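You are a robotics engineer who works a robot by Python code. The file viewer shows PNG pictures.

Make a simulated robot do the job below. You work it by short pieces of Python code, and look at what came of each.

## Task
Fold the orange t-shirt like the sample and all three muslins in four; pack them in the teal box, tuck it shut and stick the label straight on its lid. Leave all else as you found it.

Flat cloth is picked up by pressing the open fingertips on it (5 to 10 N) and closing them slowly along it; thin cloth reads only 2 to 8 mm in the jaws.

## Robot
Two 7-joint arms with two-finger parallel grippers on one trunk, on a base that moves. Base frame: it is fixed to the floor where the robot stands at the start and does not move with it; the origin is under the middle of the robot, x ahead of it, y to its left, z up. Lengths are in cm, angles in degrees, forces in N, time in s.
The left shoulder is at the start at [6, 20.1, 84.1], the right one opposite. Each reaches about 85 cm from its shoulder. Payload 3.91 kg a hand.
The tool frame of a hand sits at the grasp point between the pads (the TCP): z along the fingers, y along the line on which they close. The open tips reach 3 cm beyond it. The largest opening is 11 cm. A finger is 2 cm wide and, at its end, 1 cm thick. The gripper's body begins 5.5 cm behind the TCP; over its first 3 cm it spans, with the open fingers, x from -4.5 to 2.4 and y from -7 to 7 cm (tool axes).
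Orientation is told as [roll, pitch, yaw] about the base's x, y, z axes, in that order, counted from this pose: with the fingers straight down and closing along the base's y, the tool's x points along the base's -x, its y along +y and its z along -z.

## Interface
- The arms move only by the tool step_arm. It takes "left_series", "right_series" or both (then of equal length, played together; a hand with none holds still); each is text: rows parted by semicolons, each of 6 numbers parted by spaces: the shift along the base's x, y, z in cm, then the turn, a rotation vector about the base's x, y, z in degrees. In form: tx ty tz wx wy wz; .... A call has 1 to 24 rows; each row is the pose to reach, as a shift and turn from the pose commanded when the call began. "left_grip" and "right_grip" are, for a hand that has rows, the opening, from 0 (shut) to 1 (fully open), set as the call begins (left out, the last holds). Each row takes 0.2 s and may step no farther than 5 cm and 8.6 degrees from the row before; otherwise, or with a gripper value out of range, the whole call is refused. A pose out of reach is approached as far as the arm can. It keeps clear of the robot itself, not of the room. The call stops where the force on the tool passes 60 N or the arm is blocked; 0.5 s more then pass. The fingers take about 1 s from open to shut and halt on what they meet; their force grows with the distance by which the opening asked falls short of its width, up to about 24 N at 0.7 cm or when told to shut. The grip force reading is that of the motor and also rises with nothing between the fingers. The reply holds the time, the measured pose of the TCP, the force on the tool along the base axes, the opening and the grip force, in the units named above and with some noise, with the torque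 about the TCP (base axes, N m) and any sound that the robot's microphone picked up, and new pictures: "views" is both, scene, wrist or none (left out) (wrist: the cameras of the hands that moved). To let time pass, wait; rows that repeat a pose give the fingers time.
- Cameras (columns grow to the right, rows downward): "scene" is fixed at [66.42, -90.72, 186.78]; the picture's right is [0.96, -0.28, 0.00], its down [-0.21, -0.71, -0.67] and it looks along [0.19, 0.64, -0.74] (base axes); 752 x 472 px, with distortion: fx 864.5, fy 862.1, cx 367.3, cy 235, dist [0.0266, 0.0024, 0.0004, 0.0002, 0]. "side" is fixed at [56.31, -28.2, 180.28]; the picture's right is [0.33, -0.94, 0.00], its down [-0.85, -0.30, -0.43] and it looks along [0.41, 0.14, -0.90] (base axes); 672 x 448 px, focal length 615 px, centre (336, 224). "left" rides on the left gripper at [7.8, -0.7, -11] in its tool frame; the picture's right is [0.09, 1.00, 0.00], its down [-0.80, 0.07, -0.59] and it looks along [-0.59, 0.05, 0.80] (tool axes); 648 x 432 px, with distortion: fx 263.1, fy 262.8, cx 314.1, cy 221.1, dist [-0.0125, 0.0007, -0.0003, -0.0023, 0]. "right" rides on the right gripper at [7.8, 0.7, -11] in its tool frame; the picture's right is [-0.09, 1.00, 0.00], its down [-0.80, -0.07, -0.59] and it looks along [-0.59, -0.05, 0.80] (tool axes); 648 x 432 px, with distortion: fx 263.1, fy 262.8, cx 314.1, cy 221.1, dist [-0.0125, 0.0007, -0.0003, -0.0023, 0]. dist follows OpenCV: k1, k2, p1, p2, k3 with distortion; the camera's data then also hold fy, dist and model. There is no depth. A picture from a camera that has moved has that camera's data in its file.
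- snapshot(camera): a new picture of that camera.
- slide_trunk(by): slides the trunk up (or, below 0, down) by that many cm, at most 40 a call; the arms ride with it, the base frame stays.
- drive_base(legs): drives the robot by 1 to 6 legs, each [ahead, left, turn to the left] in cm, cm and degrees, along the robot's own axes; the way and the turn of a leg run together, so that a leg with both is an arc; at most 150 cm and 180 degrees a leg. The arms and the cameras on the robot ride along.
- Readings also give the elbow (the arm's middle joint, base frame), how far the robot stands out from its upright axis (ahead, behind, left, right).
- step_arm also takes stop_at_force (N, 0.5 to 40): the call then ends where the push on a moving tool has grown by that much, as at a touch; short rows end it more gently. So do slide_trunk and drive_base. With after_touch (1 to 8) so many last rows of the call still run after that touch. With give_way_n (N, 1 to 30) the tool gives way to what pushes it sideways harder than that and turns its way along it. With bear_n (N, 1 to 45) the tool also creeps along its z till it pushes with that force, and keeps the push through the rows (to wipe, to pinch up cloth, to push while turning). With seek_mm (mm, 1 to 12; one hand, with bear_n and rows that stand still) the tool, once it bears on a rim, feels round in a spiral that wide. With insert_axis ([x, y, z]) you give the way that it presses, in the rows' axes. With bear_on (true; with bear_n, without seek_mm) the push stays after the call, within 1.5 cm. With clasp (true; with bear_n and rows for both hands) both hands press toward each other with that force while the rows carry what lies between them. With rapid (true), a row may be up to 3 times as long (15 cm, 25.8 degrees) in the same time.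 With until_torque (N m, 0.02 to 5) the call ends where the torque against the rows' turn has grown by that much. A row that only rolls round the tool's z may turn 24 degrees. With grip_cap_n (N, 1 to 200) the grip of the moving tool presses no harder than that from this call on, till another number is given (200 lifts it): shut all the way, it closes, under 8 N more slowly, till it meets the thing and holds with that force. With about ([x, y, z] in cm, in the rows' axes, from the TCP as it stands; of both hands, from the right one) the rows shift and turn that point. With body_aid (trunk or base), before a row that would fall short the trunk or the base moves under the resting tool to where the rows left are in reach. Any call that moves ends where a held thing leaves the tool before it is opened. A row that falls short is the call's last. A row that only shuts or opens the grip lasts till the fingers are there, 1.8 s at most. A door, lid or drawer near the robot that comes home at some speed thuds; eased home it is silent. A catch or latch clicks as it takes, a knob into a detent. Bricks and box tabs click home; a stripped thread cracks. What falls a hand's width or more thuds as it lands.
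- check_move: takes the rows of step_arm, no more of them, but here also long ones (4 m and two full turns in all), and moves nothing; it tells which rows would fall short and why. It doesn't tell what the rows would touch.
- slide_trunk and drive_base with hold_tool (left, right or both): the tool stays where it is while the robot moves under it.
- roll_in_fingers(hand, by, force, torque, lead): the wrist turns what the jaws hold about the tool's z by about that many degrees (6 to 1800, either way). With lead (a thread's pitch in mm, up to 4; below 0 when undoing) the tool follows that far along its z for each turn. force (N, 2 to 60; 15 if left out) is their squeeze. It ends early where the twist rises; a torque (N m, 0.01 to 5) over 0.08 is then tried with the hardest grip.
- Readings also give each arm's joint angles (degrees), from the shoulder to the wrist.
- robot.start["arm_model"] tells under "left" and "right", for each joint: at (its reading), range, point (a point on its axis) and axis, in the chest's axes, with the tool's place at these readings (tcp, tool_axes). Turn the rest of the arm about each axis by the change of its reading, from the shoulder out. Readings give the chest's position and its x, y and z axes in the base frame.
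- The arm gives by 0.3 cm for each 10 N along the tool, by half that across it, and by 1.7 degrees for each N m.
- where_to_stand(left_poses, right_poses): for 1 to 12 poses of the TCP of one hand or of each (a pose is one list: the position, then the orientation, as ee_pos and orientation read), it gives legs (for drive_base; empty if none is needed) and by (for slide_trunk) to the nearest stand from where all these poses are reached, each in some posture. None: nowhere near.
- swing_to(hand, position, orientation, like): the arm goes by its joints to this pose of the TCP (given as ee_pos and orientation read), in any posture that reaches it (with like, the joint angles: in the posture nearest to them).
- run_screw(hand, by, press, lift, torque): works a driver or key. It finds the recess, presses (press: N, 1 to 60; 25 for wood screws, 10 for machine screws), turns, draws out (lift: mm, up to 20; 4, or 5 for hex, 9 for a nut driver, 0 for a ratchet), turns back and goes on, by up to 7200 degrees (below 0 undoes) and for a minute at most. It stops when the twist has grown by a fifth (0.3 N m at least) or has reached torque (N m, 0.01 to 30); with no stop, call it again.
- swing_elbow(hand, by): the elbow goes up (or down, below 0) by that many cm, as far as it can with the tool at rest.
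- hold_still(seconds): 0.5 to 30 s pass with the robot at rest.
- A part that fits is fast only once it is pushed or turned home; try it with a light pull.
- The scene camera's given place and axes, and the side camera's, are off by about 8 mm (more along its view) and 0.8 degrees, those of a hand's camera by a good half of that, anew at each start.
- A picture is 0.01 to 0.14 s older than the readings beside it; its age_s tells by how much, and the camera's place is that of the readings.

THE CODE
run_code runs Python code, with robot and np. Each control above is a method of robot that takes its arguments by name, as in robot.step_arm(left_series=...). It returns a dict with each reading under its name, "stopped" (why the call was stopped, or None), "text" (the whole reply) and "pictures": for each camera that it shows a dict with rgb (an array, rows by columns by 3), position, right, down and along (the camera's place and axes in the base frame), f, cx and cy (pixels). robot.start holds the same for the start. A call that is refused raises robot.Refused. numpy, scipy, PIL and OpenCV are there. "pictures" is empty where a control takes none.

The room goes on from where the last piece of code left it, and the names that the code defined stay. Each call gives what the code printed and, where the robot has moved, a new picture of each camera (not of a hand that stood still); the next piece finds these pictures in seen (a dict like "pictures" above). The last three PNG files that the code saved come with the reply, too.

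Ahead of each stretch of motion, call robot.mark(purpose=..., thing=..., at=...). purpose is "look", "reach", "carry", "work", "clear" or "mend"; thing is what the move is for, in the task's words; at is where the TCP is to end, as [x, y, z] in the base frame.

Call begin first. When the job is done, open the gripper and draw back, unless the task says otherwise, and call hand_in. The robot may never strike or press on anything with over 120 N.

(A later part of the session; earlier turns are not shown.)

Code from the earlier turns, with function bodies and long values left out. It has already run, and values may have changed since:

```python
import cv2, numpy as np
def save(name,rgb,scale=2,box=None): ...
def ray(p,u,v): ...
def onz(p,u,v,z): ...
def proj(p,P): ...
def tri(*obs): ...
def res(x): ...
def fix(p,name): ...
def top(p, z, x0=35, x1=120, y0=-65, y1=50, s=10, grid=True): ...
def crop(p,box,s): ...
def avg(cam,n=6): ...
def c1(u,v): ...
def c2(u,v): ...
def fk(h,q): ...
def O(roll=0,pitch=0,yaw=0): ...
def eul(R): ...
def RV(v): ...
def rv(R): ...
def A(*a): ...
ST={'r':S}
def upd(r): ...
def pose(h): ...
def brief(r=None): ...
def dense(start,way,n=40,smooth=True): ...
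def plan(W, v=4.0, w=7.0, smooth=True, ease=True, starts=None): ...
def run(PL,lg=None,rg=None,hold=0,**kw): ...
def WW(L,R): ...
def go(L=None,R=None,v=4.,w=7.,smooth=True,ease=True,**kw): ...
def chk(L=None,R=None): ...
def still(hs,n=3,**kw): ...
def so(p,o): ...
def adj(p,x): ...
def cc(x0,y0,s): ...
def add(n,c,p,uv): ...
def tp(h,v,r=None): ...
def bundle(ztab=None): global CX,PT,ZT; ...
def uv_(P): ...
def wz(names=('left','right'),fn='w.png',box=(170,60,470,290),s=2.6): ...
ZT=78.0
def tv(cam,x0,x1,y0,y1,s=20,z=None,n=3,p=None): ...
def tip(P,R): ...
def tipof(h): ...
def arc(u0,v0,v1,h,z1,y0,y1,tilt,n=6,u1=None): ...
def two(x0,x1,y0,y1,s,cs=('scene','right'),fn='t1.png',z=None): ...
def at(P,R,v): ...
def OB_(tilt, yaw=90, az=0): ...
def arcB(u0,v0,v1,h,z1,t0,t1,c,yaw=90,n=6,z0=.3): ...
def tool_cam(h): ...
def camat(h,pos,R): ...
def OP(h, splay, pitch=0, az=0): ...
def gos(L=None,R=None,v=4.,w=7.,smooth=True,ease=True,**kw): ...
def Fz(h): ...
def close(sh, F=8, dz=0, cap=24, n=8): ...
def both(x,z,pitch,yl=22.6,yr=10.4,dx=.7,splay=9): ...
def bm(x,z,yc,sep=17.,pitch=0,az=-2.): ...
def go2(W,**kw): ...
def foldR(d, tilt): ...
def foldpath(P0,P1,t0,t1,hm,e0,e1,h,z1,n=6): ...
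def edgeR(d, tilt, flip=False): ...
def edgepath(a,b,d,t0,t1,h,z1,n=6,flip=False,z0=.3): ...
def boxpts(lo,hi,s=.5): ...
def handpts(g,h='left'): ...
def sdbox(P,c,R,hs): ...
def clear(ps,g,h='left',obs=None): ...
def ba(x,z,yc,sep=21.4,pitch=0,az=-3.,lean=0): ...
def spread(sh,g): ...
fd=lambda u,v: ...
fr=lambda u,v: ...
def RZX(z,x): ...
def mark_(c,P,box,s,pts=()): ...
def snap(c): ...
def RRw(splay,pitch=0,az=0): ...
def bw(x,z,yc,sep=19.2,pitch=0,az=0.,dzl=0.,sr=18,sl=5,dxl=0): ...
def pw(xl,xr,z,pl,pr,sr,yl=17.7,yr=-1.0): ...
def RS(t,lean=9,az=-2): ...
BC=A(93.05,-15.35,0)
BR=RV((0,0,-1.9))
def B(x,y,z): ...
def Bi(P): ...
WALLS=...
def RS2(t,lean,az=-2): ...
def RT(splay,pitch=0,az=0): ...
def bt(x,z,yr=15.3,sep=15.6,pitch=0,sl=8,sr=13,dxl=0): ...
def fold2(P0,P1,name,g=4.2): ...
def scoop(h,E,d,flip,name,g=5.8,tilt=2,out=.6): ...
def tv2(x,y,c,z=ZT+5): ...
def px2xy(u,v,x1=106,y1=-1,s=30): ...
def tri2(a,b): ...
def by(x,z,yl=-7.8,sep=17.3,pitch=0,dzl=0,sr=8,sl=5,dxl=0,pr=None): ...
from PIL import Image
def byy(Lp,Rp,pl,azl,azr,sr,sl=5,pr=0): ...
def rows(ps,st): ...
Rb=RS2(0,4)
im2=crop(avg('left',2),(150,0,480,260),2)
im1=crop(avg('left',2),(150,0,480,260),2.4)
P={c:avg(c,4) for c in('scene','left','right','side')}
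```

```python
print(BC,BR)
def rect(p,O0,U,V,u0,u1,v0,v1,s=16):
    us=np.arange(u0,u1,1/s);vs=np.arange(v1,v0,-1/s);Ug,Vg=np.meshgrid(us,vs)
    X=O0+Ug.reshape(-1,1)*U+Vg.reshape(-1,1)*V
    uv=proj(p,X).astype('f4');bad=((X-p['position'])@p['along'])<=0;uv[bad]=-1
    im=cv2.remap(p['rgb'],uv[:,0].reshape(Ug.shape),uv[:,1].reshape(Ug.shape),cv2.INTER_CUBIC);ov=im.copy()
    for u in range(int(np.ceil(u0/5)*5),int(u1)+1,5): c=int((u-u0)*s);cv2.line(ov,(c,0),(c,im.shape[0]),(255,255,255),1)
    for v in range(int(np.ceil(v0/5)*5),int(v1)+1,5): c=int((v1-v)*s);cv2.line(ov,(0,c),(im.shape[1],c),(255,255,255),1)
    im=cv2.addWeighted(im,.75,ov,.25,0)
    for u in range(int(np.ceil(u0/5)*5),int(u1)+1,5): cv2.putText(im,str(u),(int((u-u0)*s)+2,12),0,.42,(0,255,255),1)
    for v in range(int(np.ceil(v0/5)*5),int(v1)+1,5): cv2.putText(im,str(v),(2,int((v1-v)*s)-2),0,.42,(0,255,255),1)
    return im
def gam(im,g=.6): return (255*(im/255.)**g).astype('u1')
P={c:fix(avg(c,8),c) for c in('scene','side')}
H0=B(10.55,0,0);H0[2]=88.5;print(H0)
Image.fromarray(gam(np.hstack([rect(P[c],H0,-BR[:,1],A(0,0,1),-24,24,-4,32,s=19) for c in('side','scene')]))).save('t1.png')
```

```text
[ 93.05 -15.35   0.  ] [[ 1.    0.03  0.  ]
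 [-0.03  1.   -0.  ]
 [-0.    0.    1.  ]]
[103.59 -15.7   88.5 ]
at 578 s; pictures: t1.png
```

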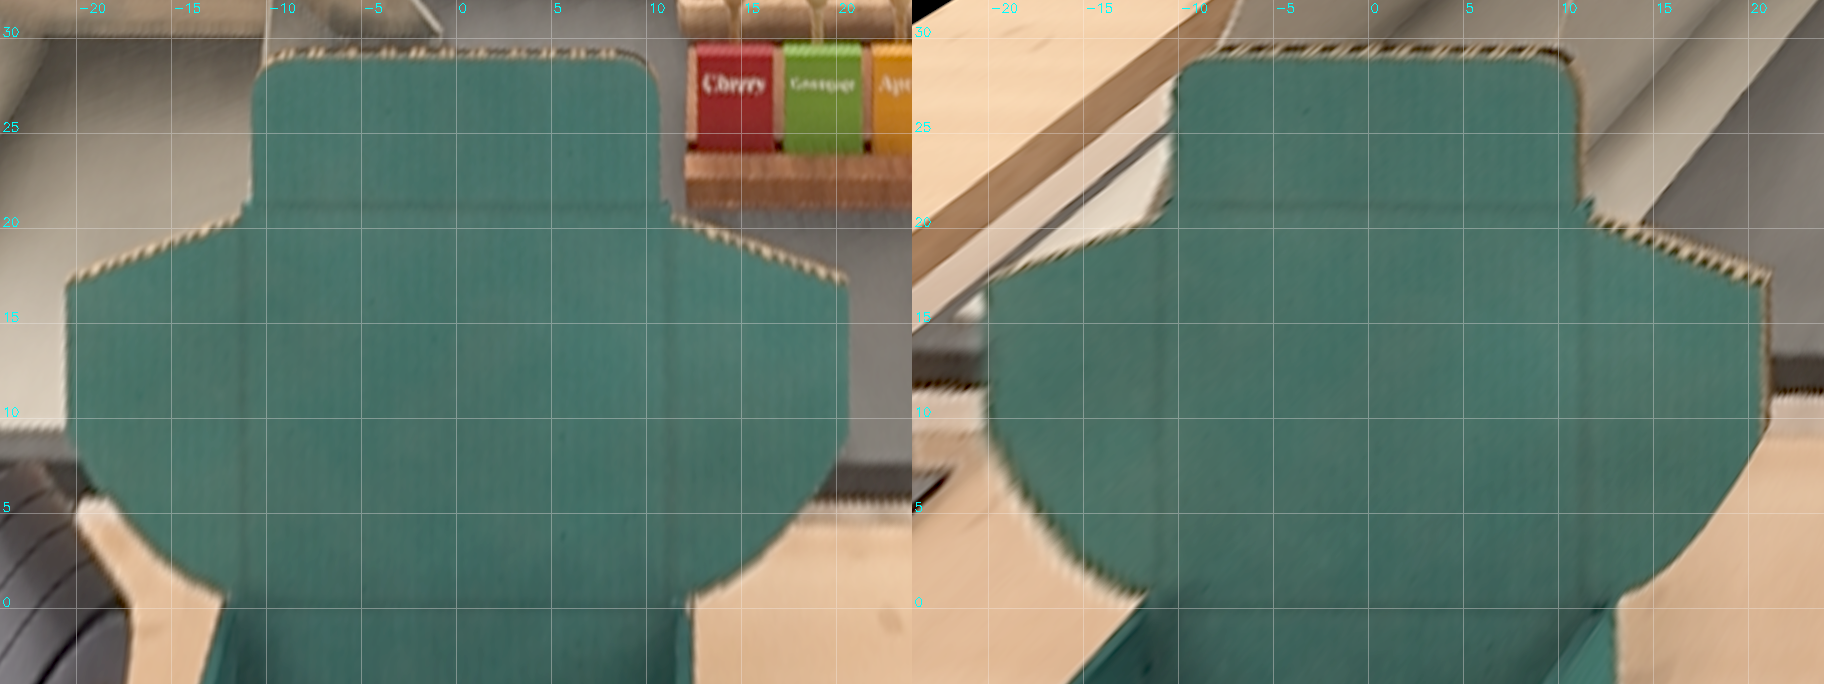

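```python
HG=B(10.68,0,0);HG[2]=88.7;YB=BR[:,1].copy()
rad=np.radians
def lidf(th): return BR@A(-np.cos(rad(th)),0,np.sin(rad(th))),BR@A(-np.sin(rad(th)),0,-np.cos(rad(th)))
def flap(sg,th,ph,r,s):
    e,n=lidf(th);sh=sg*YB*np.cos(rad(ph))+n*np.sin(rad(ph));m=-sg*YB*np.sin(rad(ph))+n*np.cos(rad(ph))
    return HG+r*e+sg*11.15*YB+s*sh,e,sh,m
GR={1:(12.6,7.9,40),-1:(16.2,7.0,10)}
def fh(sg,th,ph,tho=None,back=0.,off=0.,deep=1.6,lam=None,rs=None):
    r,s,la=GR[sg]
    if lam is not None: la=lam
    if rs is not None: r,s=rs
    G,e,sh,m=flap(sg,th,ph,r,s)
    _,e2,sh2,m2=flap(sg,th if tho is None else tho,ph,r,s)
    z=-(e2*np.cos(rad(la))+sh2*np.sin(rad(la)));x=sh2*np.cos(rad(la))-e2*np.sin(rad(la));R=np.stack([x,np.cross(z,x),z],1)
    return tip(G+z*(deep-back)+m*off,R)
def lidpts(th,phl,phr,psi):
    e,n=lidf(th);out={}
    out['lid']=np.array([HG+r*e+u*YB for r in np.arange(0,21.1,.7) for u in np.arange(-11.1,11.2,.74)])
    t=e*np.cos(rad(psi))+n*np.sin(rad(psi))
    out['tuck']=np.array([HG+21*e+k*t+u*YB for k in np.arange(0,7.9,.6) for u in np.arange(-10.7,10.8,.71)])
    for sg,ph,nm in((1,phl,'dl'),(-1,phr,'dr')):
        out[nm]=np.array([flap(sg,th,ph,r,s)[0] for s in np.arange(0,9.5,.67) for r in np.linspace(np.interp(s,[0,3,5,7,8.3,9.4],[.2,1.2,2.5,4.8,6.6,9.1]),20.2-.35*s,22)])
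    return out
def hsd(P_,pz,g,h):
    Q=(P_-pz[0])@pz[1];cy=-.7 if h=='left' else .7
    def bx(lo,hi):
        lo=A(*lo);hi=A(*hi);q=np.abs(Q-(lo+hi)/2)-(hi-lo)/2;return float((np.linalg.norm(np.maximum(q,0),axis=1)+np.minimum(q.max(1),0)).min())
    return {'fing':min(bx((-1,g/2,0),(1,g/2+1,3)),bx((-1,-g/2-1,0),(1,-g/2,3)),bx((-1.2,g/2,-5.5),(1.2,g/2+1.6,0)),bx((-1.2,-g/2-1.6,-5.5),(1.2,-g/2,0))),
      'body':bx((-4.5,-7,-8.5),(2.4,7,-5.5)),'upper':bx((-5.5,-7,-13),(3,7,-8.5)),'wrist':bx((-5,-5,-25),(5,5,-13)),'cam':bx((3,cy-2,-13.5),(10,cy+2,-9.2))}
def lclear(pz,g,h,th,phl,phr,psi,lim=1.5):
    return {(k,nm):round(v,1) for nm,P_ in lidpts(th,phl,phr,psi).items() for k,v in hsd(P_,pz,g,h).items() if v<lim}
BOXW={k:WALLS[k] for k in('front','back','lw','rw','disp','label')}
def hh(pl,pr,gl=.3,gr=.3):
    Pn=np.vstack([v@pl[1].T+pl[0] for v in handpts(gl,'left').values()]);return round(min(hsd(Pn,pr,gr,'right').values()),1)
SH={'left':A(36,5,114.4),'right':A(36,-35.3,114.4)}
def wr(pz): return pz[0]-pz[1][:,2]*20.5
for nm,th,ph,tl,tr,bk,g in[('pre',90,0,62,68,6,3.6),('in',90,0,62,68,0,3.6),('pull',75,0,75,75,0,3.6),('45',75,45,75,75,0,.3),('99',75,99,75,75,0,.3),('low',62,99,62,62,0,.3),('low',50,94,50,50,0,.3)]:
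    a=fh(1,th,ph,tl,bk);b=fh(-1,th,ph,tr,bk)
    print(nm,np.round(a[0],1),np.round(b[0],1),'reach %.1f %.1f'%(np.linalg.norm(wr(a)-SH['left']),np.linalg.norm(wr(b)-SH['right'])),'hh',hh(a,b,g,g))
    print('   L',lclear(a,g,'left',th,ph,ph,0),clear([a],g,'left',BOXW),'\n   R',lclear(b,g,'right',th,ph,ph,0),clear([b],g,'right',BOXW))
```

```text
pre [101.9   8.2 106.3] [100.4 -35.  111.7] reach 61.5 59.0 hh 39.1
   L {('fing', 'dl'): 0.6} {} 
   R {} {}
in [103.9   4.3 102.2] [102.6 -34.1 106.2] reach 62.3 59.9 hh 34.1
   L {('fing', 'dl'): -0.1} {} 
   R {('fing', 'dr'): 1.0} {}
pull [100.8   4.4 101.9] [ 98.6 -33.9 105.7] reach 62.6 58.3 hh 34.3
   L {} {} 
   R {} {}
45 [ 94.8   2.  100.3] [ 93.7 -31.7 104.4] reach 46.5 50.7 hh 21.9
   L {('fing', 'dl'): 0.1} {} 
   R {('fing', 'dr'): 0.1} {}
99 [92.1 -5.5 99.7] [ 91.9 -25.3 103.8] reach 41.3 49.2 hh 4.7
   L {('fing', 'dl'): 0.1} {} 
   R {('fing', 'dr'): 0.1} {}
low [90.  -5.5 96.7] [ 88.8 -25.2 100.9] reach 38.3 41.8 hh 4.7
   L {('fing', 'dl'): 0.1} {} 
   R {('fing', 'dr'): 0.1} {}
low [88.6 -4.7 93.5] [ 86.5 -25.8  97.5] reach 38.0 36.5 hh 6.7
   L {('fing', 'dl'): 0.1} {} 
   R {('fing', 'dr'): 0.1} {}
at 578 s; pictures: none, as the robot has not moved
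```

```python
from scipy.spatial.transform import Rotation as Rot
def mid(a,b,f,dp=(0,0,0)): return (a[0]*(1-f)+b[0]*f+A(*dp),RV(rv(b[1]@a[1].T)*f)@a[1])
preL=fh(1,90,0,65,6.5);preR=fh(-1,90,0,70,6.5)
LA=[mid(pose('left'),preL,.5,(-2.5,2.5,1.5)),preL,fh(1,90,0,65,0)]
RA=[mid(pose('right'),preR,.55,(-1,0,2.5)),preR,fh(-1,90,0,70,0)]
PL=plan({'left':LA,'right':RA})
for h,g in(('left',5),('right',4)):
    o={}
    for pz in PL[h]:
        for k,v in lclear(pz,g,h,90,0,0,0,2).items(): o[k]=min(o.get(k,9),v)
    print(h,o,clear(PL[h],g,h,BOXW))
seq=[(75,0),(75,30),(75,60),(75,99),(62,99),(50,94)]
LB=[fh(1,t,p) for t,p in seq];RB=[fh(-1,t,p) for t,p in seq]
r=chk(L=LA+LB,R=RA+RB)
```

```text
left {('fing', 'dl'): 0.7} {}
right {('fing', 'dr'): 1.3} {}
Traceback (most recent call last):
  File "code200", line 15, in <module>
    r=chk(L=LA+LB,R=RA+RB)
  File "code6", line 69, in chk
    ps,Rs=dense(pose(h),W[h]);args[h+'_series']=rows(list(zip(ps[1:],Rs[1:])),pose(h))
                ~~~~^^^
  File "code6", line 14, in pose
    r=ST['r'];return np.array(r[h+'_ee_pos']),O(*r[h+'_orientation'])
                                              ~^^^^^^^^^^^^^^^^^^^^^^
  File "code6", line 5, in O
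    def O(roll=0,pitch=0,yaw=0): return Rot.from_euler('xyz',[roll,pitch,yaw],degrees=True).as_matrix()@RB
                                        ~~~~~~~~~~~~~~~~~~~~~~~~~~~~~~~~~~~~~~~~~~~~~~~~~~~~~~~~~~~~~~~^~~
ValueError: setting an array element with a sequence. The requested array has an inhomogeneous shape after 3 dimensions. The detected shape was (6, 2, 3) + inhomogeneous part.
at 578 s; pictures: none, as the robot has not moved
```

```python
RB=np.diag([-1.,1,-1])
print(pose('left'))
L2=[fh(1,t,p) for t,p in seq];R2=[fh(-1,t,p) for t,p in seq]
r=chk(L=LA+L2,R=RA+R2)
```

```text
(array([87.77, -5.78, 98.93]), array([[-1.  ,  0.04,  0.07],
       [ 0.03,  1.  , -0.05],
       [-0.07, -0.05, -1.  ]]))
every row is in reach
at 578 s; pictures: scene, side
```

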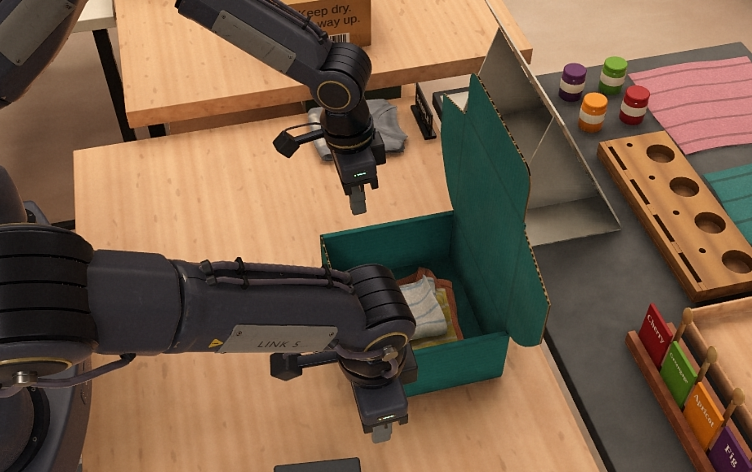

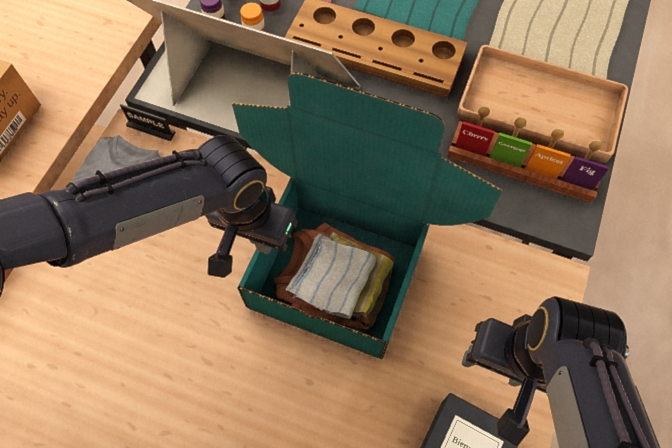

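```python
robot.mark(purpose='reach',thing='teal box, side flaps of the lid',at=[float(v) for v in LA[-1][0]])
gos(L=LA[:2],R=RA[:2],lg=5,rg=4,v=4,w=8)
brief()
P={c:fix(avg(c,3),c) for c in('scene','left','right','side')}
def ovl(c,th,phl,phr,psi,s=1.5,box=None):
    p=P[c];box=box or(0,0,p['rgb'].shape[1],p['rgb'].shape[0]);im=gam(crop(p,box,s),.75).copy();e,n=lidf(th);t=e*np.cos(rad(psi))+n*np.sin(rad(psi));ls=[]
    for sg,ph in((1,phl),(-1,phr)): ls.append([flap(sg,th,ph,r,s_)[0] for r,s_ in[(.2,0),(1.2,3),(2.5,5),(4.8,7),(6.6,8.3),(9.1,9.4),(16.9,9.4),(20.2,0),(.2,0)]])
    ls.append([HG+21*e+k*t+u*YB for k,u in[(0,-10.7),(7.8,-10.7),(7.8,10.7),(0,10.7),(0,-10.7)]])
    ls.append([B(x,y,88.6) for x,y in[(10.65,12.27),(-10.65,12.27),(-10.65,-12.27),(10.65,-12.27)]])
    for l in ls:
        X=np.vstack([np.linspace(a,b,max(2,int(np.linalg.norm(b-a)/1.))) for a,b in zip(l[:-1],l[1:])]);X=X[(X-p['position'])@p['along']>2]
        if len(X):
            for u,v in proj(p,X): cv2.circle(im,(int((u-box[0]+.5)*s),int((v-box[1]+.5)*s)),1,(255,0,0),-1)
    return im
Image.fromarray(np.hstack([ovl(c,90,0,0,0) for c in('left','right')])).save('a.png')
```

```text
t 581.8 stopped: None
  l [101.99, 8.46, 106.81] [31.2, -35.7, -111.5] F [-1.2, -1.6, -0.1] gap 5.03 gf 0.1 elb [64.3, 22.0, 121.3]
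  r [100.47, -35.04, 112.2] [-20.1, -9.5, 91.3] F [0.2, -0.2, -0.4] gap 3.98 gf 0.1 elb [62.8, -45.9, 132.0]
  > left joints allow a turn about the tool's z of: [70.0, -290.0]
  > right joints allow a turn about the tool's z of: [270.0, -100.0]
at 582 s; pictures: scene, right, left, side, a.png
```

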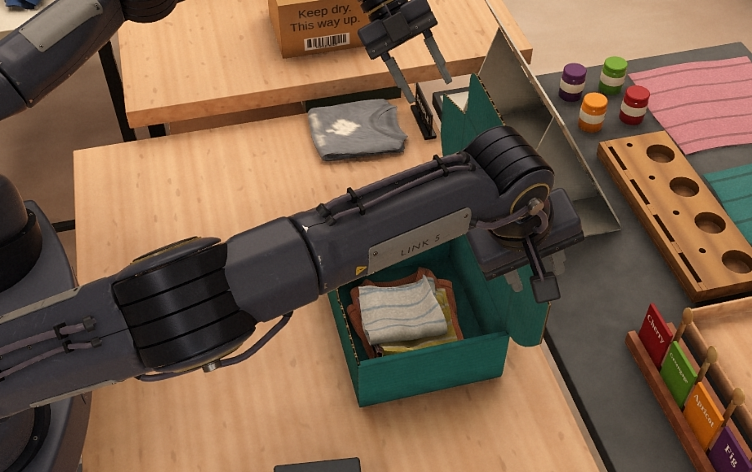

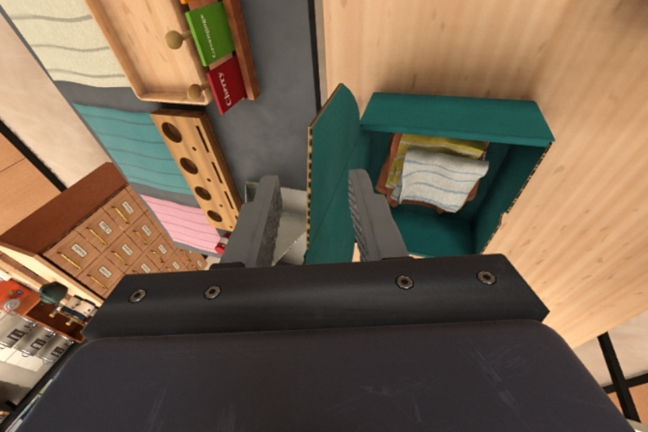

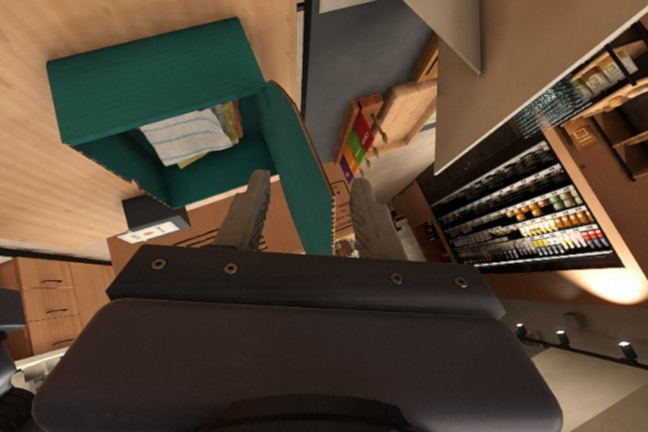

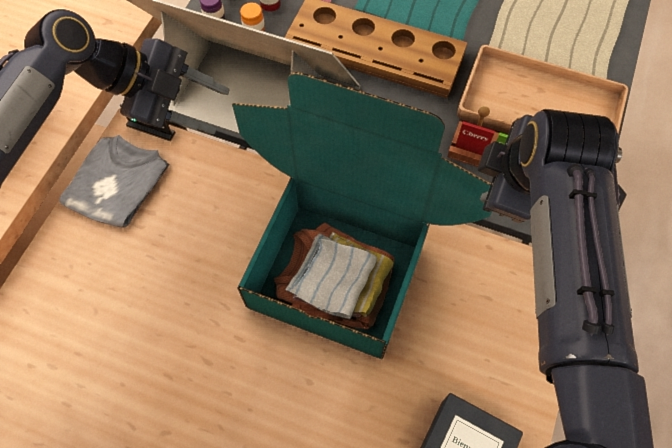

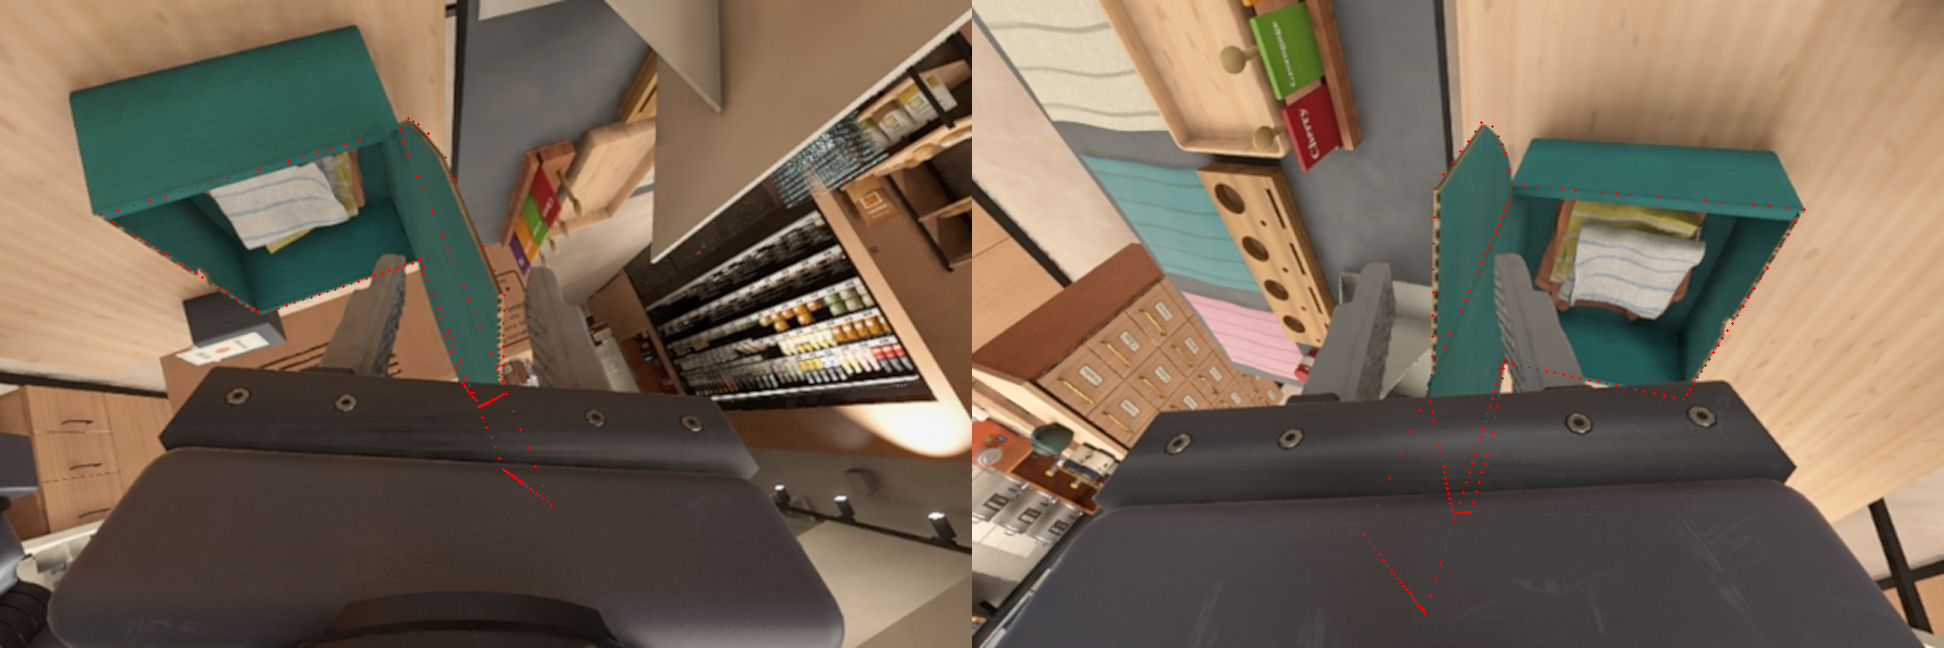

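```python
def tq(): 
    r=ST['r'];print('   ',{h:(r[h+'_force'],r.get(h+'_torque')) for h in('left','right')})
tq()
gos(L=[LA[2],fh(1,82,0,70),fh(1,75,0)],R=[RA[2],fh(-1,82,0,73),fh(-1,75,0)],v=2.2,w=5,hold=1);tq()
still(['left','right'],n=5,lg=.05,rg=.05)
brief();tq()
P={c:fix(avg(c,3),c) for c in('scene','left','right','side')}
Image.fromarray(np.hstack([ovl(c,75,0,0,0) for c in('left','right')])).save('a.png')
Image.fromarray(np.hstack([ovl('scene',75,0,0,0,2.4,(280,50,600,430)),ovl('side',75,0,0,0,2.4,(180,30,560,410))])).save('b.png')
```

```text
{'left': ([-1.2, -1.6, -0.1], None), 'right': ([0.2, -0.2, -0.4], None)}
    {'left': ([-1.0, -1.5, -0.5], None), 'right': ([1.0, -0.3, 0.0], None)}
t 585.8 stopped: None
  l [100.9, 4.39, 101.92] [18.9, -38.5, -104.0] F [-0.6, 1.2, 0.1] gap 0.25 gf 24.4 elb [65.9, 19.6, 119.6]
  r [98.52, -34.02, 105.63] [-15.1, -9.6, 91.0] F [-0.2, -2.2, -0.4] gap 0.24 gf 24.7 elb [63.4, -46.4, 130.7]
  > left joints allow a turn about the tool's z of: [70.0, -280.0]
  > right joints allow a turn about the tool's z of: [270.0, -100.0]
    {'left': ([-0.6, 1.2, 0.1], None), 'right': ([-0.2, -2.2, -0.4], None)}
at 586 s; pictures: scene, right, left, side, a.png, b.png
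```

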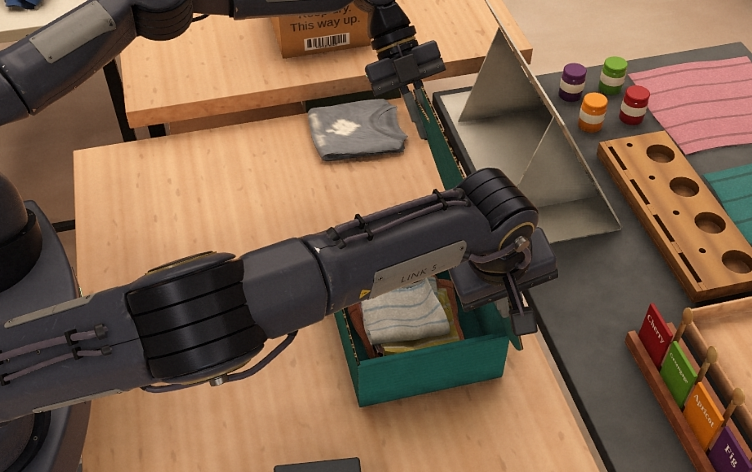

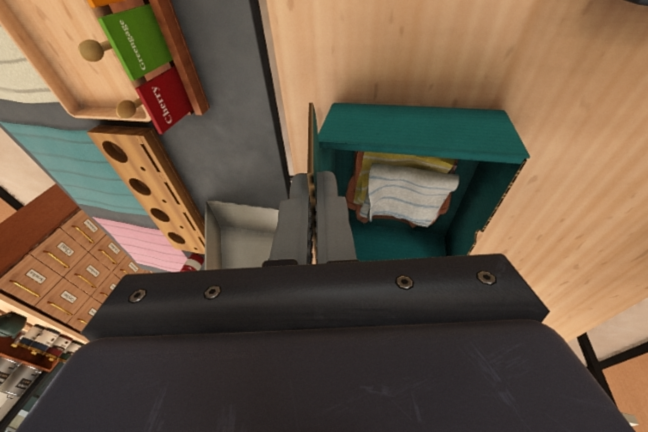

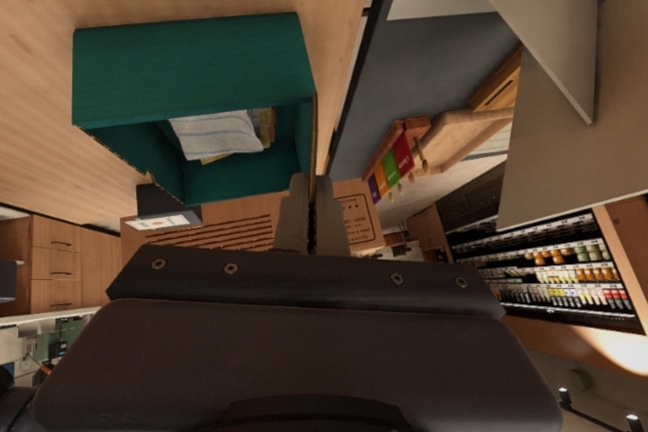

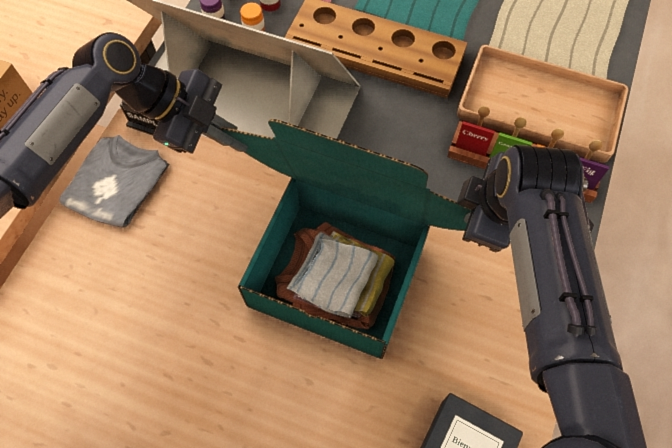

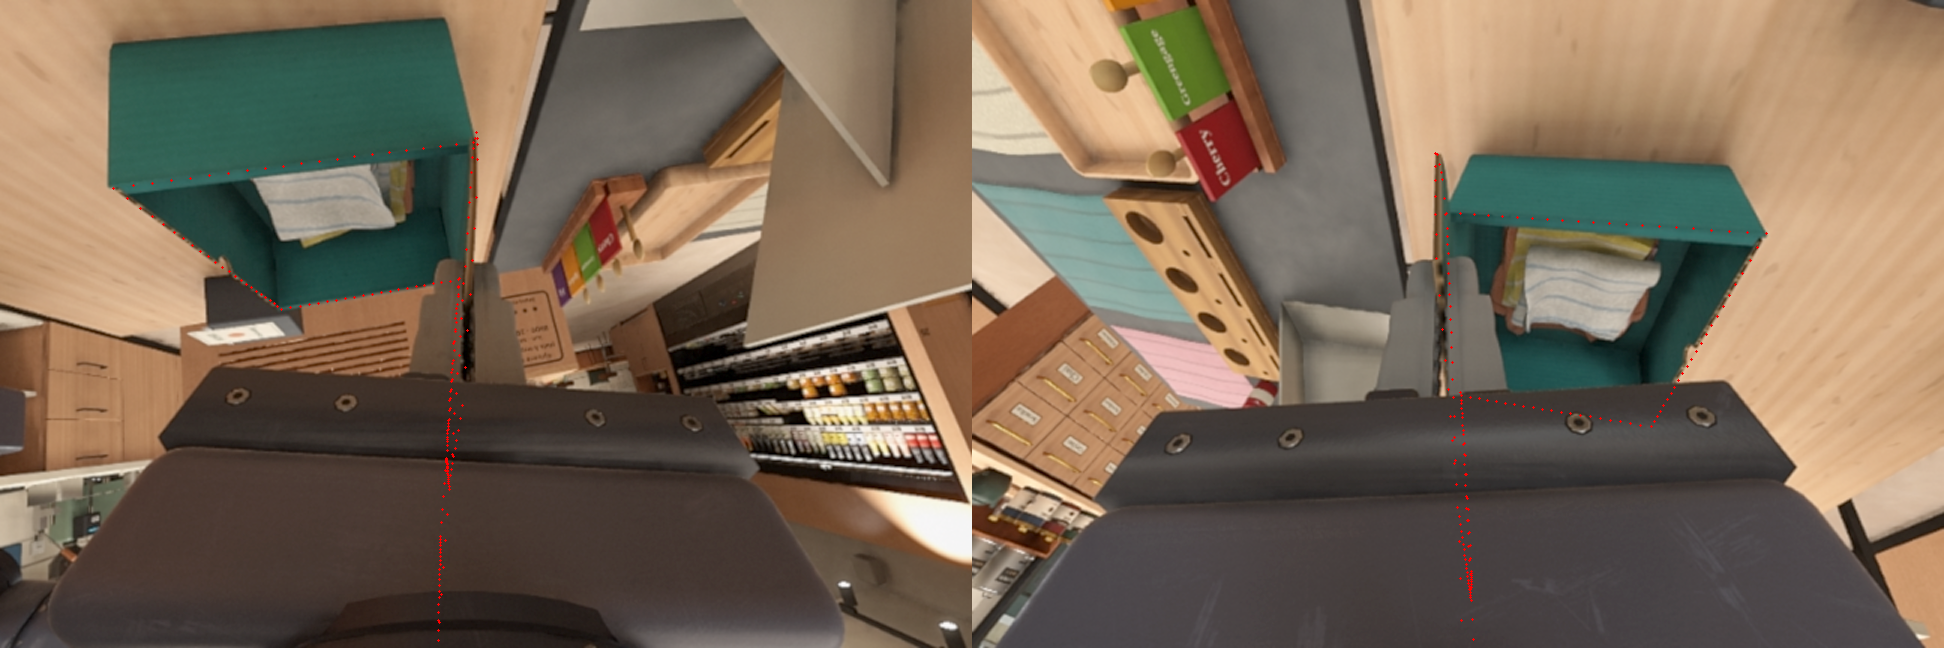

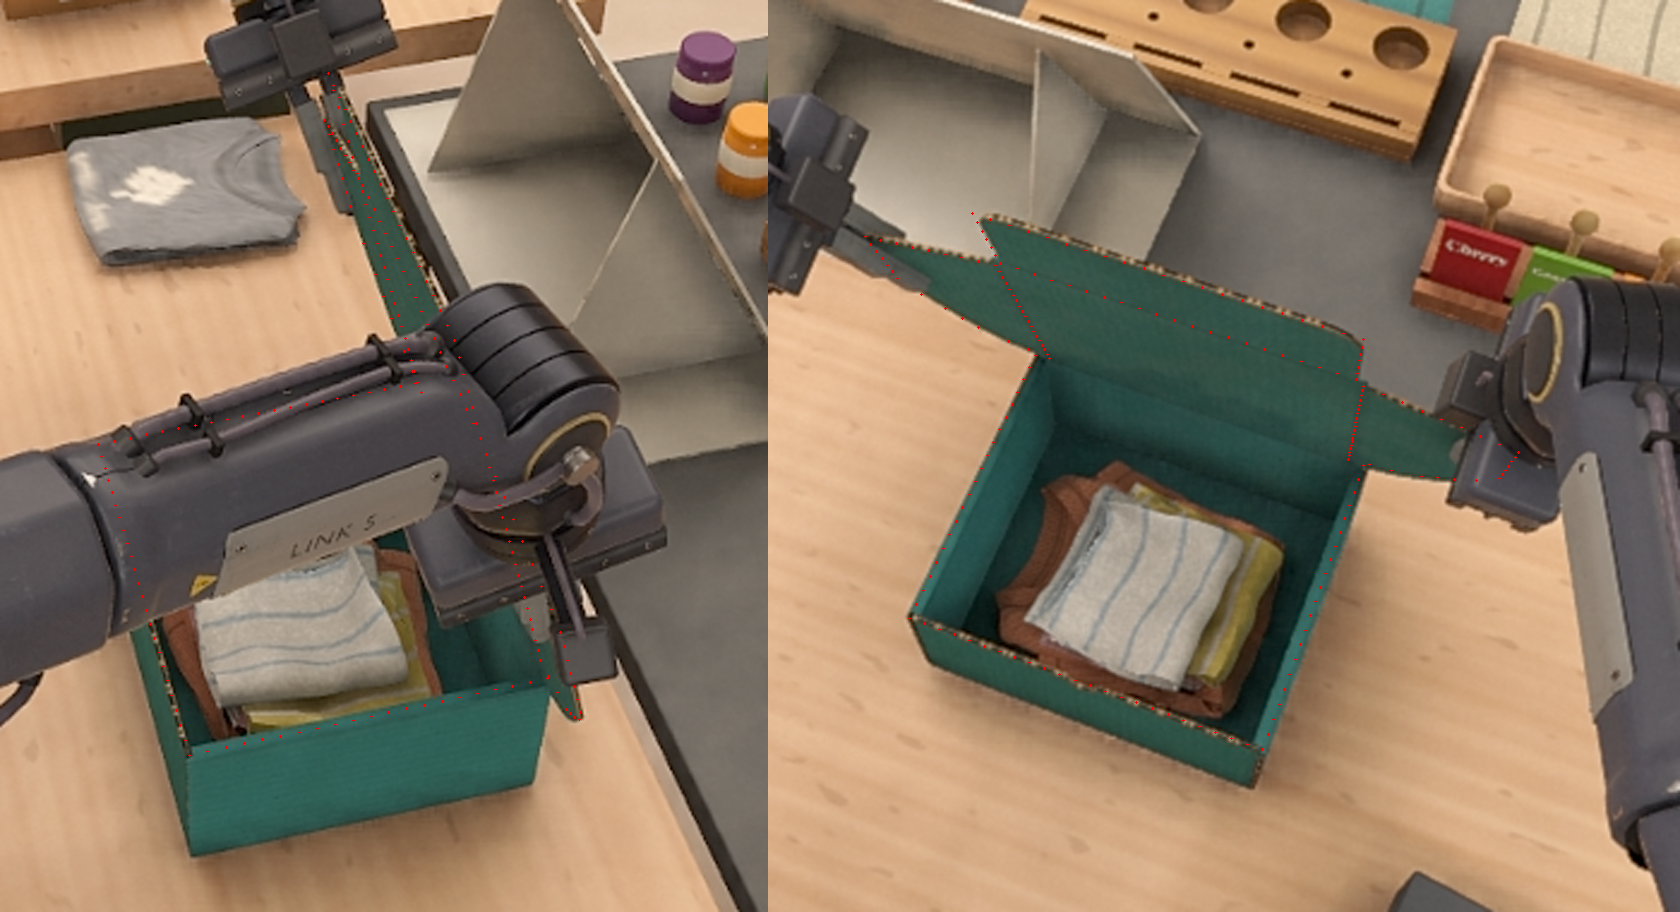

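```python
print(ST['r']['text'])
tk=[k for k in ST['r'] if 'torque' in k];print(tk)
def tq(): 
    r=ST['r'];print('   ',{h:(r[h+'_force'],[r[k] for k in tk if k.startswith(h)],r[h+'_finger_force']) for h in('left','right')},r['stopped'])
robot.mark(purpose='work',thing='teal box, fold the side flaps in',at=[float(v) for v in fh(1,75,99)[0]])
phs=[12,25,37,50]
gos(L=[fh(1,75,p) for p in phs],R=[fh(-1,75,p) for p in phs],v=2,w=5,grip_cap_n=8);tq()
if max(np.linalg.norm(ST['r'][h+'_force']) for h in('left','right'))<20:
    phs=[62,75,87,99]
    gos(L=[fh(1,75,p) for p in phs],R=[fh(-1,75,p) for p in phs],v=2,w=5,hold=2);tq()
brief()
P={c:fix(avg(c,3),c) for c in('scene','left','right','side')}
Image.fromarray(np.hstack([ovl(c,75,99,99,0) for c in('left','right')])).save('a.png')
Image.fromarray(np.hstack([ovl('scene',75,99,99,0,2.4,(280,50,600,430)),ovl('side',75,99,99,0,2.4,(180,30,560,410))])).save('b.png')
```

```text
clock: 585.8
left_ee_pos: [100.9, 4.39, 101.92]
left_orientation: [18.9, -38.5, -104.0]
left_force: [-0.6, 1.2, 0.1]
left_mean force: [-0.76, -0.24, -0.23]
left_wrist_torque: [0.15, 0.01, 0.18]
left_finger_gap: 0.25
left_finger_force: 24.4
left_joint angles: [21.2, 73.1, 48.2, 32.0, -24.5, 74.5, -101.2]
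left_elbow: [65.9, 19.6, 119.6]
right_ee_pos: [98.52, -34.02, 105.63]
right_orientation: [-15.1, -9.6, 91.0]
right_force: [-0.2, -2.2, -0.4]
right_mean force: [0.29, -1.07, -0.18]
right_wrist_torque: [0.0, 0.28, 0.05]
right_finger_gap: 0.24
right_finger_force: 24.7
right_joint angles: [10.5, 55.4, 27.6, 54.0, -37.7, 63.0, -74.5]
right_elbow: [63.4, -46.4, 130.7]
left joints allow a turn about the tool's z of: [70.0, -280.0]
right joints allow a turn about the tool's z of: [270.0, -100.0]
trunk travel left (down, up): [-58.8, 0.2]
robot x, y, heading: [29.69, -15.24, 0.2]
stands out: [76.0, 29.0, 42.0, 39.0]
chest position: [30.3, -15.04, 114.33]
chest axes: [[1.0, 0.0044, -0.0032], [-0.0044, 1.0, -0.0002], [0.0032, 0.0002, 1.0]]
['left_wrist_torque', 'right_wrist_torque']
    {'left': ([0.1, 1.8, 1.2], [[0.04, -0.01, 0.25]], 8.4), 'right': ([0.1, -3.4, -0.4], [[0.01, 0.07, 0.0]], 8.4)} None
    {'left': ([-0.3, 2.6, 4.3], [[-0.14, 0.02, 0.06]], 8.2), 'right': ([-0.3, -2.7, -0.2], [[0.0, 0.1, -0.05]], 8.2)} None
t 591.3 stopped: None
  l [92.08, -5.44, 99.68] [-4.0, -54.8, 10.4] F [-0.3, 2.6, 4.3] gap 0.29 gf 8.2 elb [60.6, 3.2, 137.3]
  r [92.03, -25.34, 103.85] [2.2, -24.7, -11.3] F [-0.3, -2.7, -0.2] gap 0.28 gf 8.2 elb [58.9, -35.1, 139.09]
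  > left joints allow a turn about the tool's z of: [310.0, -300.0]
  > right joints allow a turn about the tool's z of: [180.0, -240.0]
at 591 s; pictures: scene, right, left, side, a.png, b.png
```

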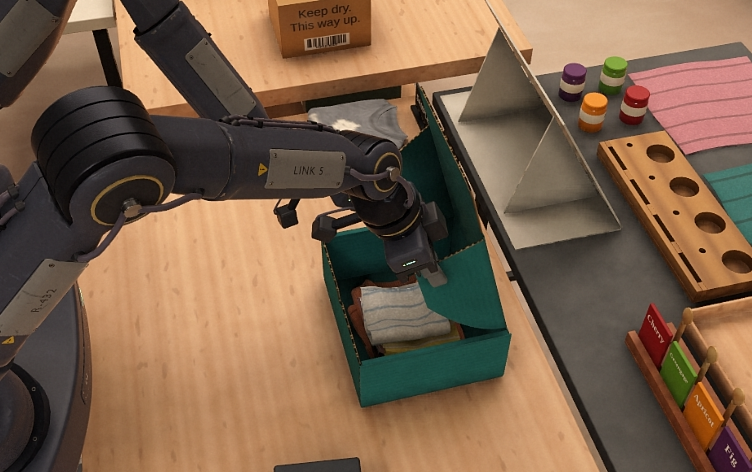

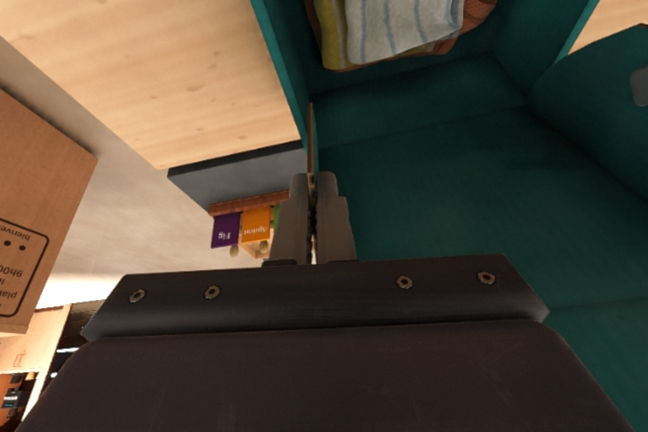

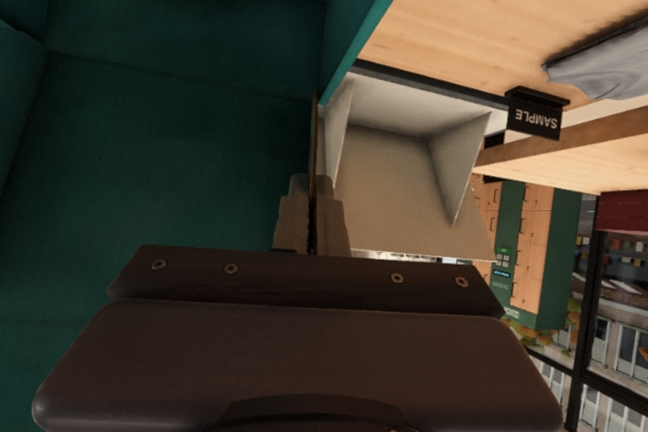

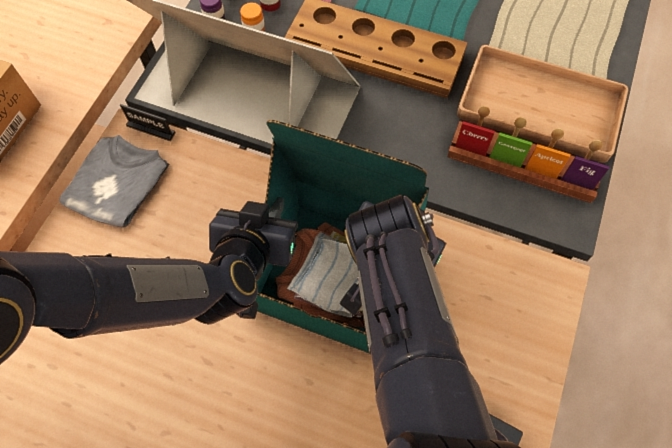

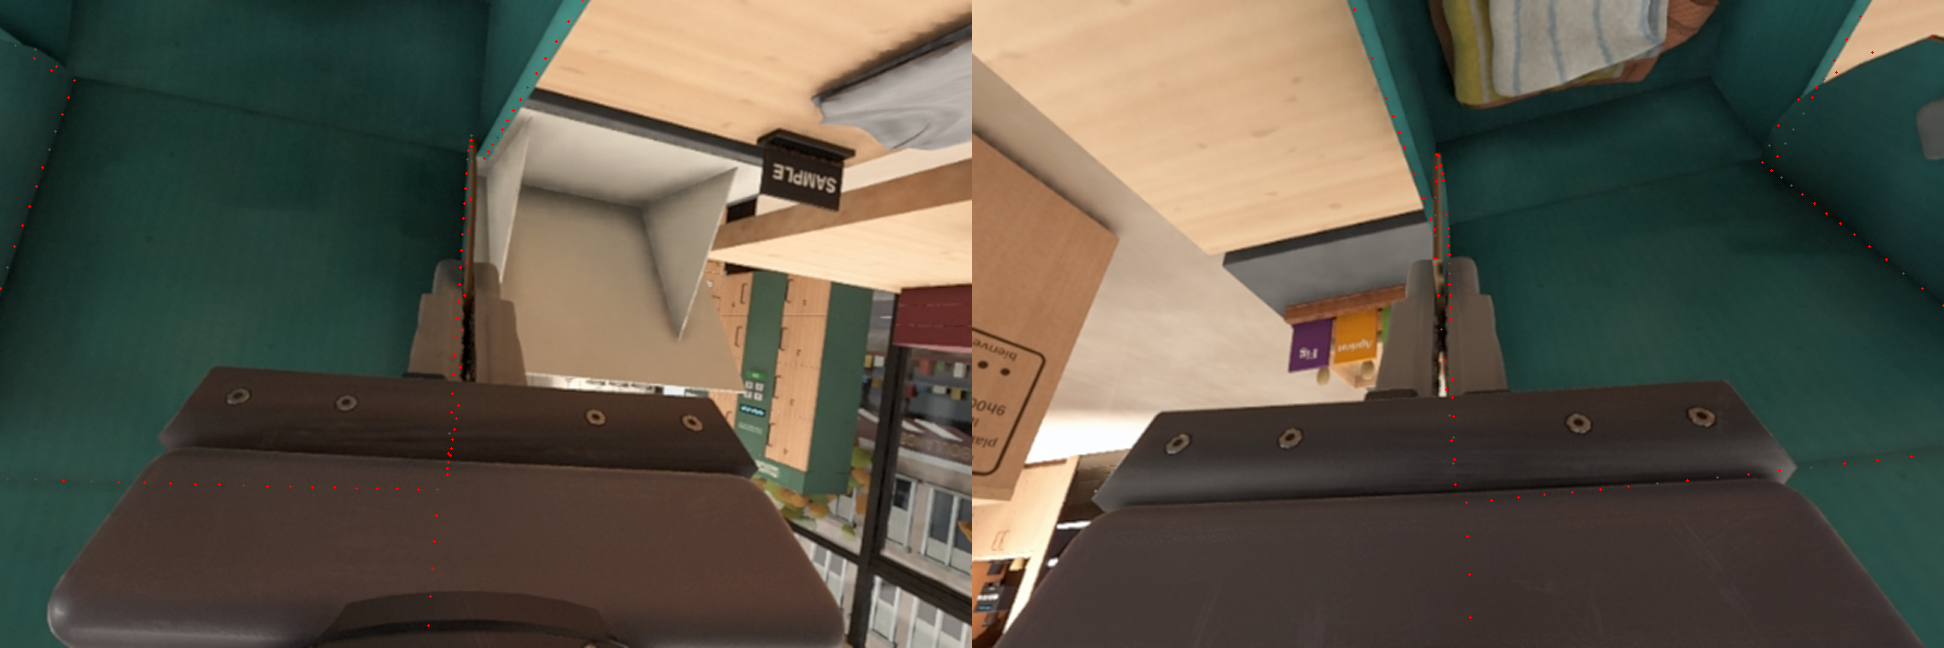

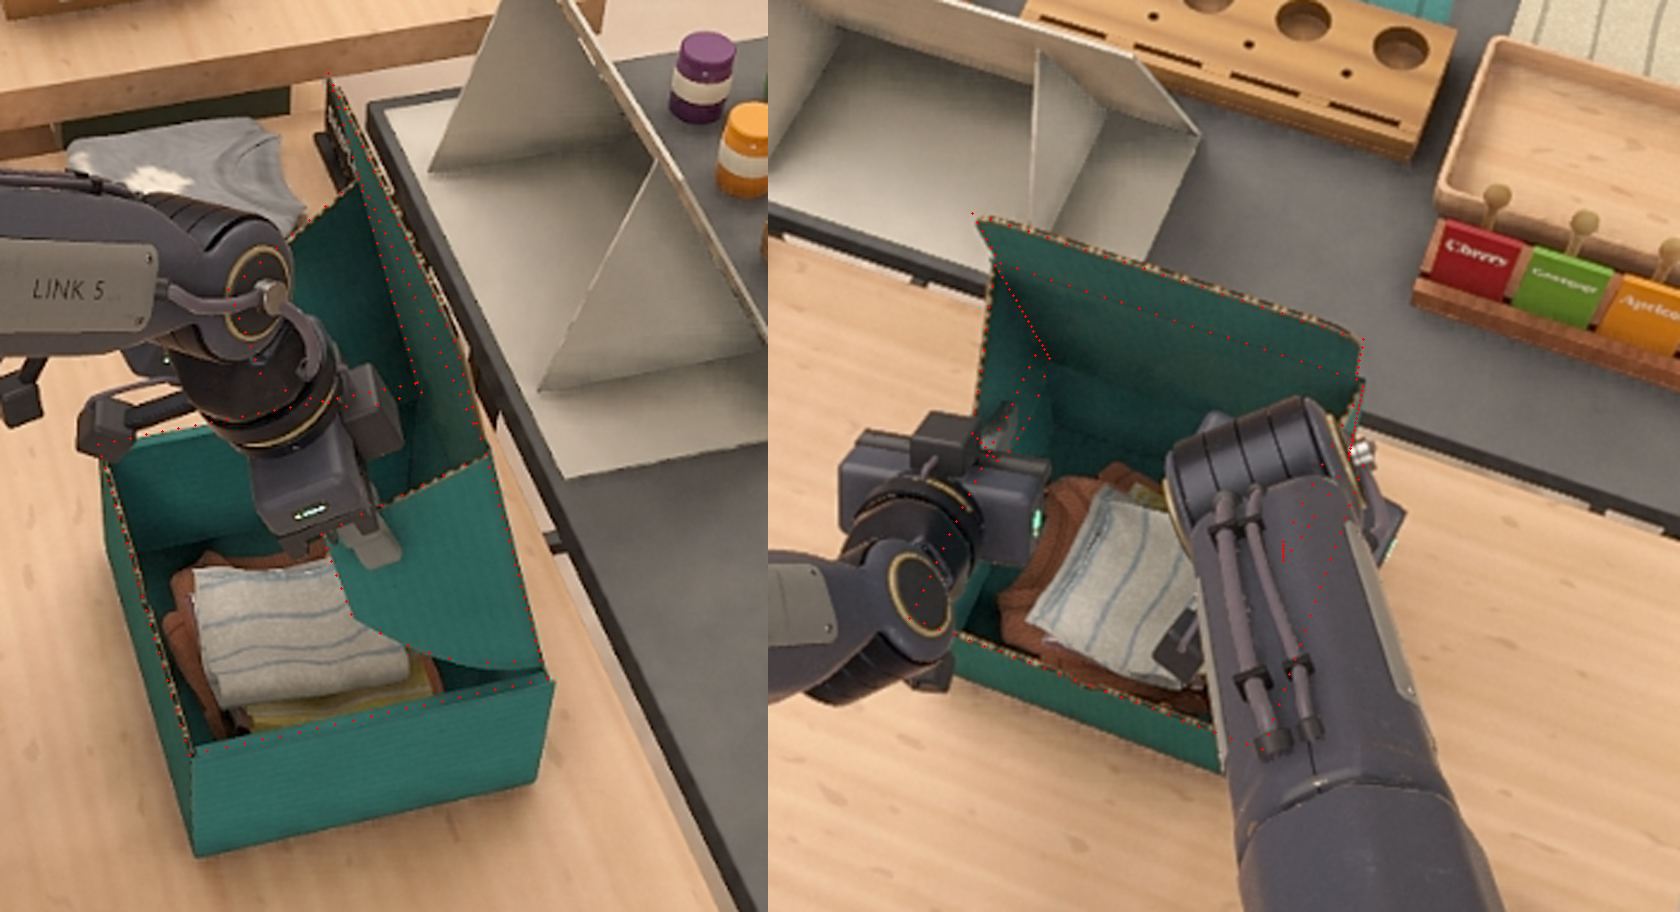

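```python
seq=[(69,99),(62,99),(56,97),(50,94)]
robot.mark(purpose='work',thing='teal box, lower the lid with the side flaps inside',at=[float(v) for v in fh(1,50,94)[0]])
gos(L=[fh(1,t,p) for t,p in seq],R=[fh(-1,t,p) for t,p in seq],v=1.2,w=3,hold=2,stop_at_force=12);tq()
brief()
P={c:fix(avg(c,3),c) for c in('scene','left','right','side')}
Image.fromarray(np.hstack([ovl(c,50,94,94,0) for c in('left','right')])).save('a.png')
Image.fromarray(np.hstack([ovl('scene',50,94,94,0,2.4,(280,50,600,430)),ovl('side',50,94,94,0,2.4,(180,30,560,410))])).save('b.png')
```

```text
{'left': ([-1.5, 2.5, 5.3], [[-0.1, 0.15, 0.14]], 7.9), 'right': ([0.5, -2.7, -0.2], [[-0.07, -0.04, -0.2]], 8.2)} None
t 595.3 stopped: None
  l [88.56, -4.67, 93.54] [-15.0, -79.7, 16.0] F [-1.5, 2.5, 5.3] gap 0.28 gf 7.9 elb [66.8, 1.9, 127.6]
  r [86.51, -25.71, 97.55] [4.6, -49.8, -9.0] F [0.5, -2.7, -0.2] gap 0.28 gf 8.2 elb [51.5, -9.6, 130.2]
  > left joints allow a turn about the tool's z of: [30.0, -270.0]
  > right joints allow a turn about the tool's z of: [300.0, -20.0]
at 595 s; pictures: scene, right, left, side, a.png, b.png
```

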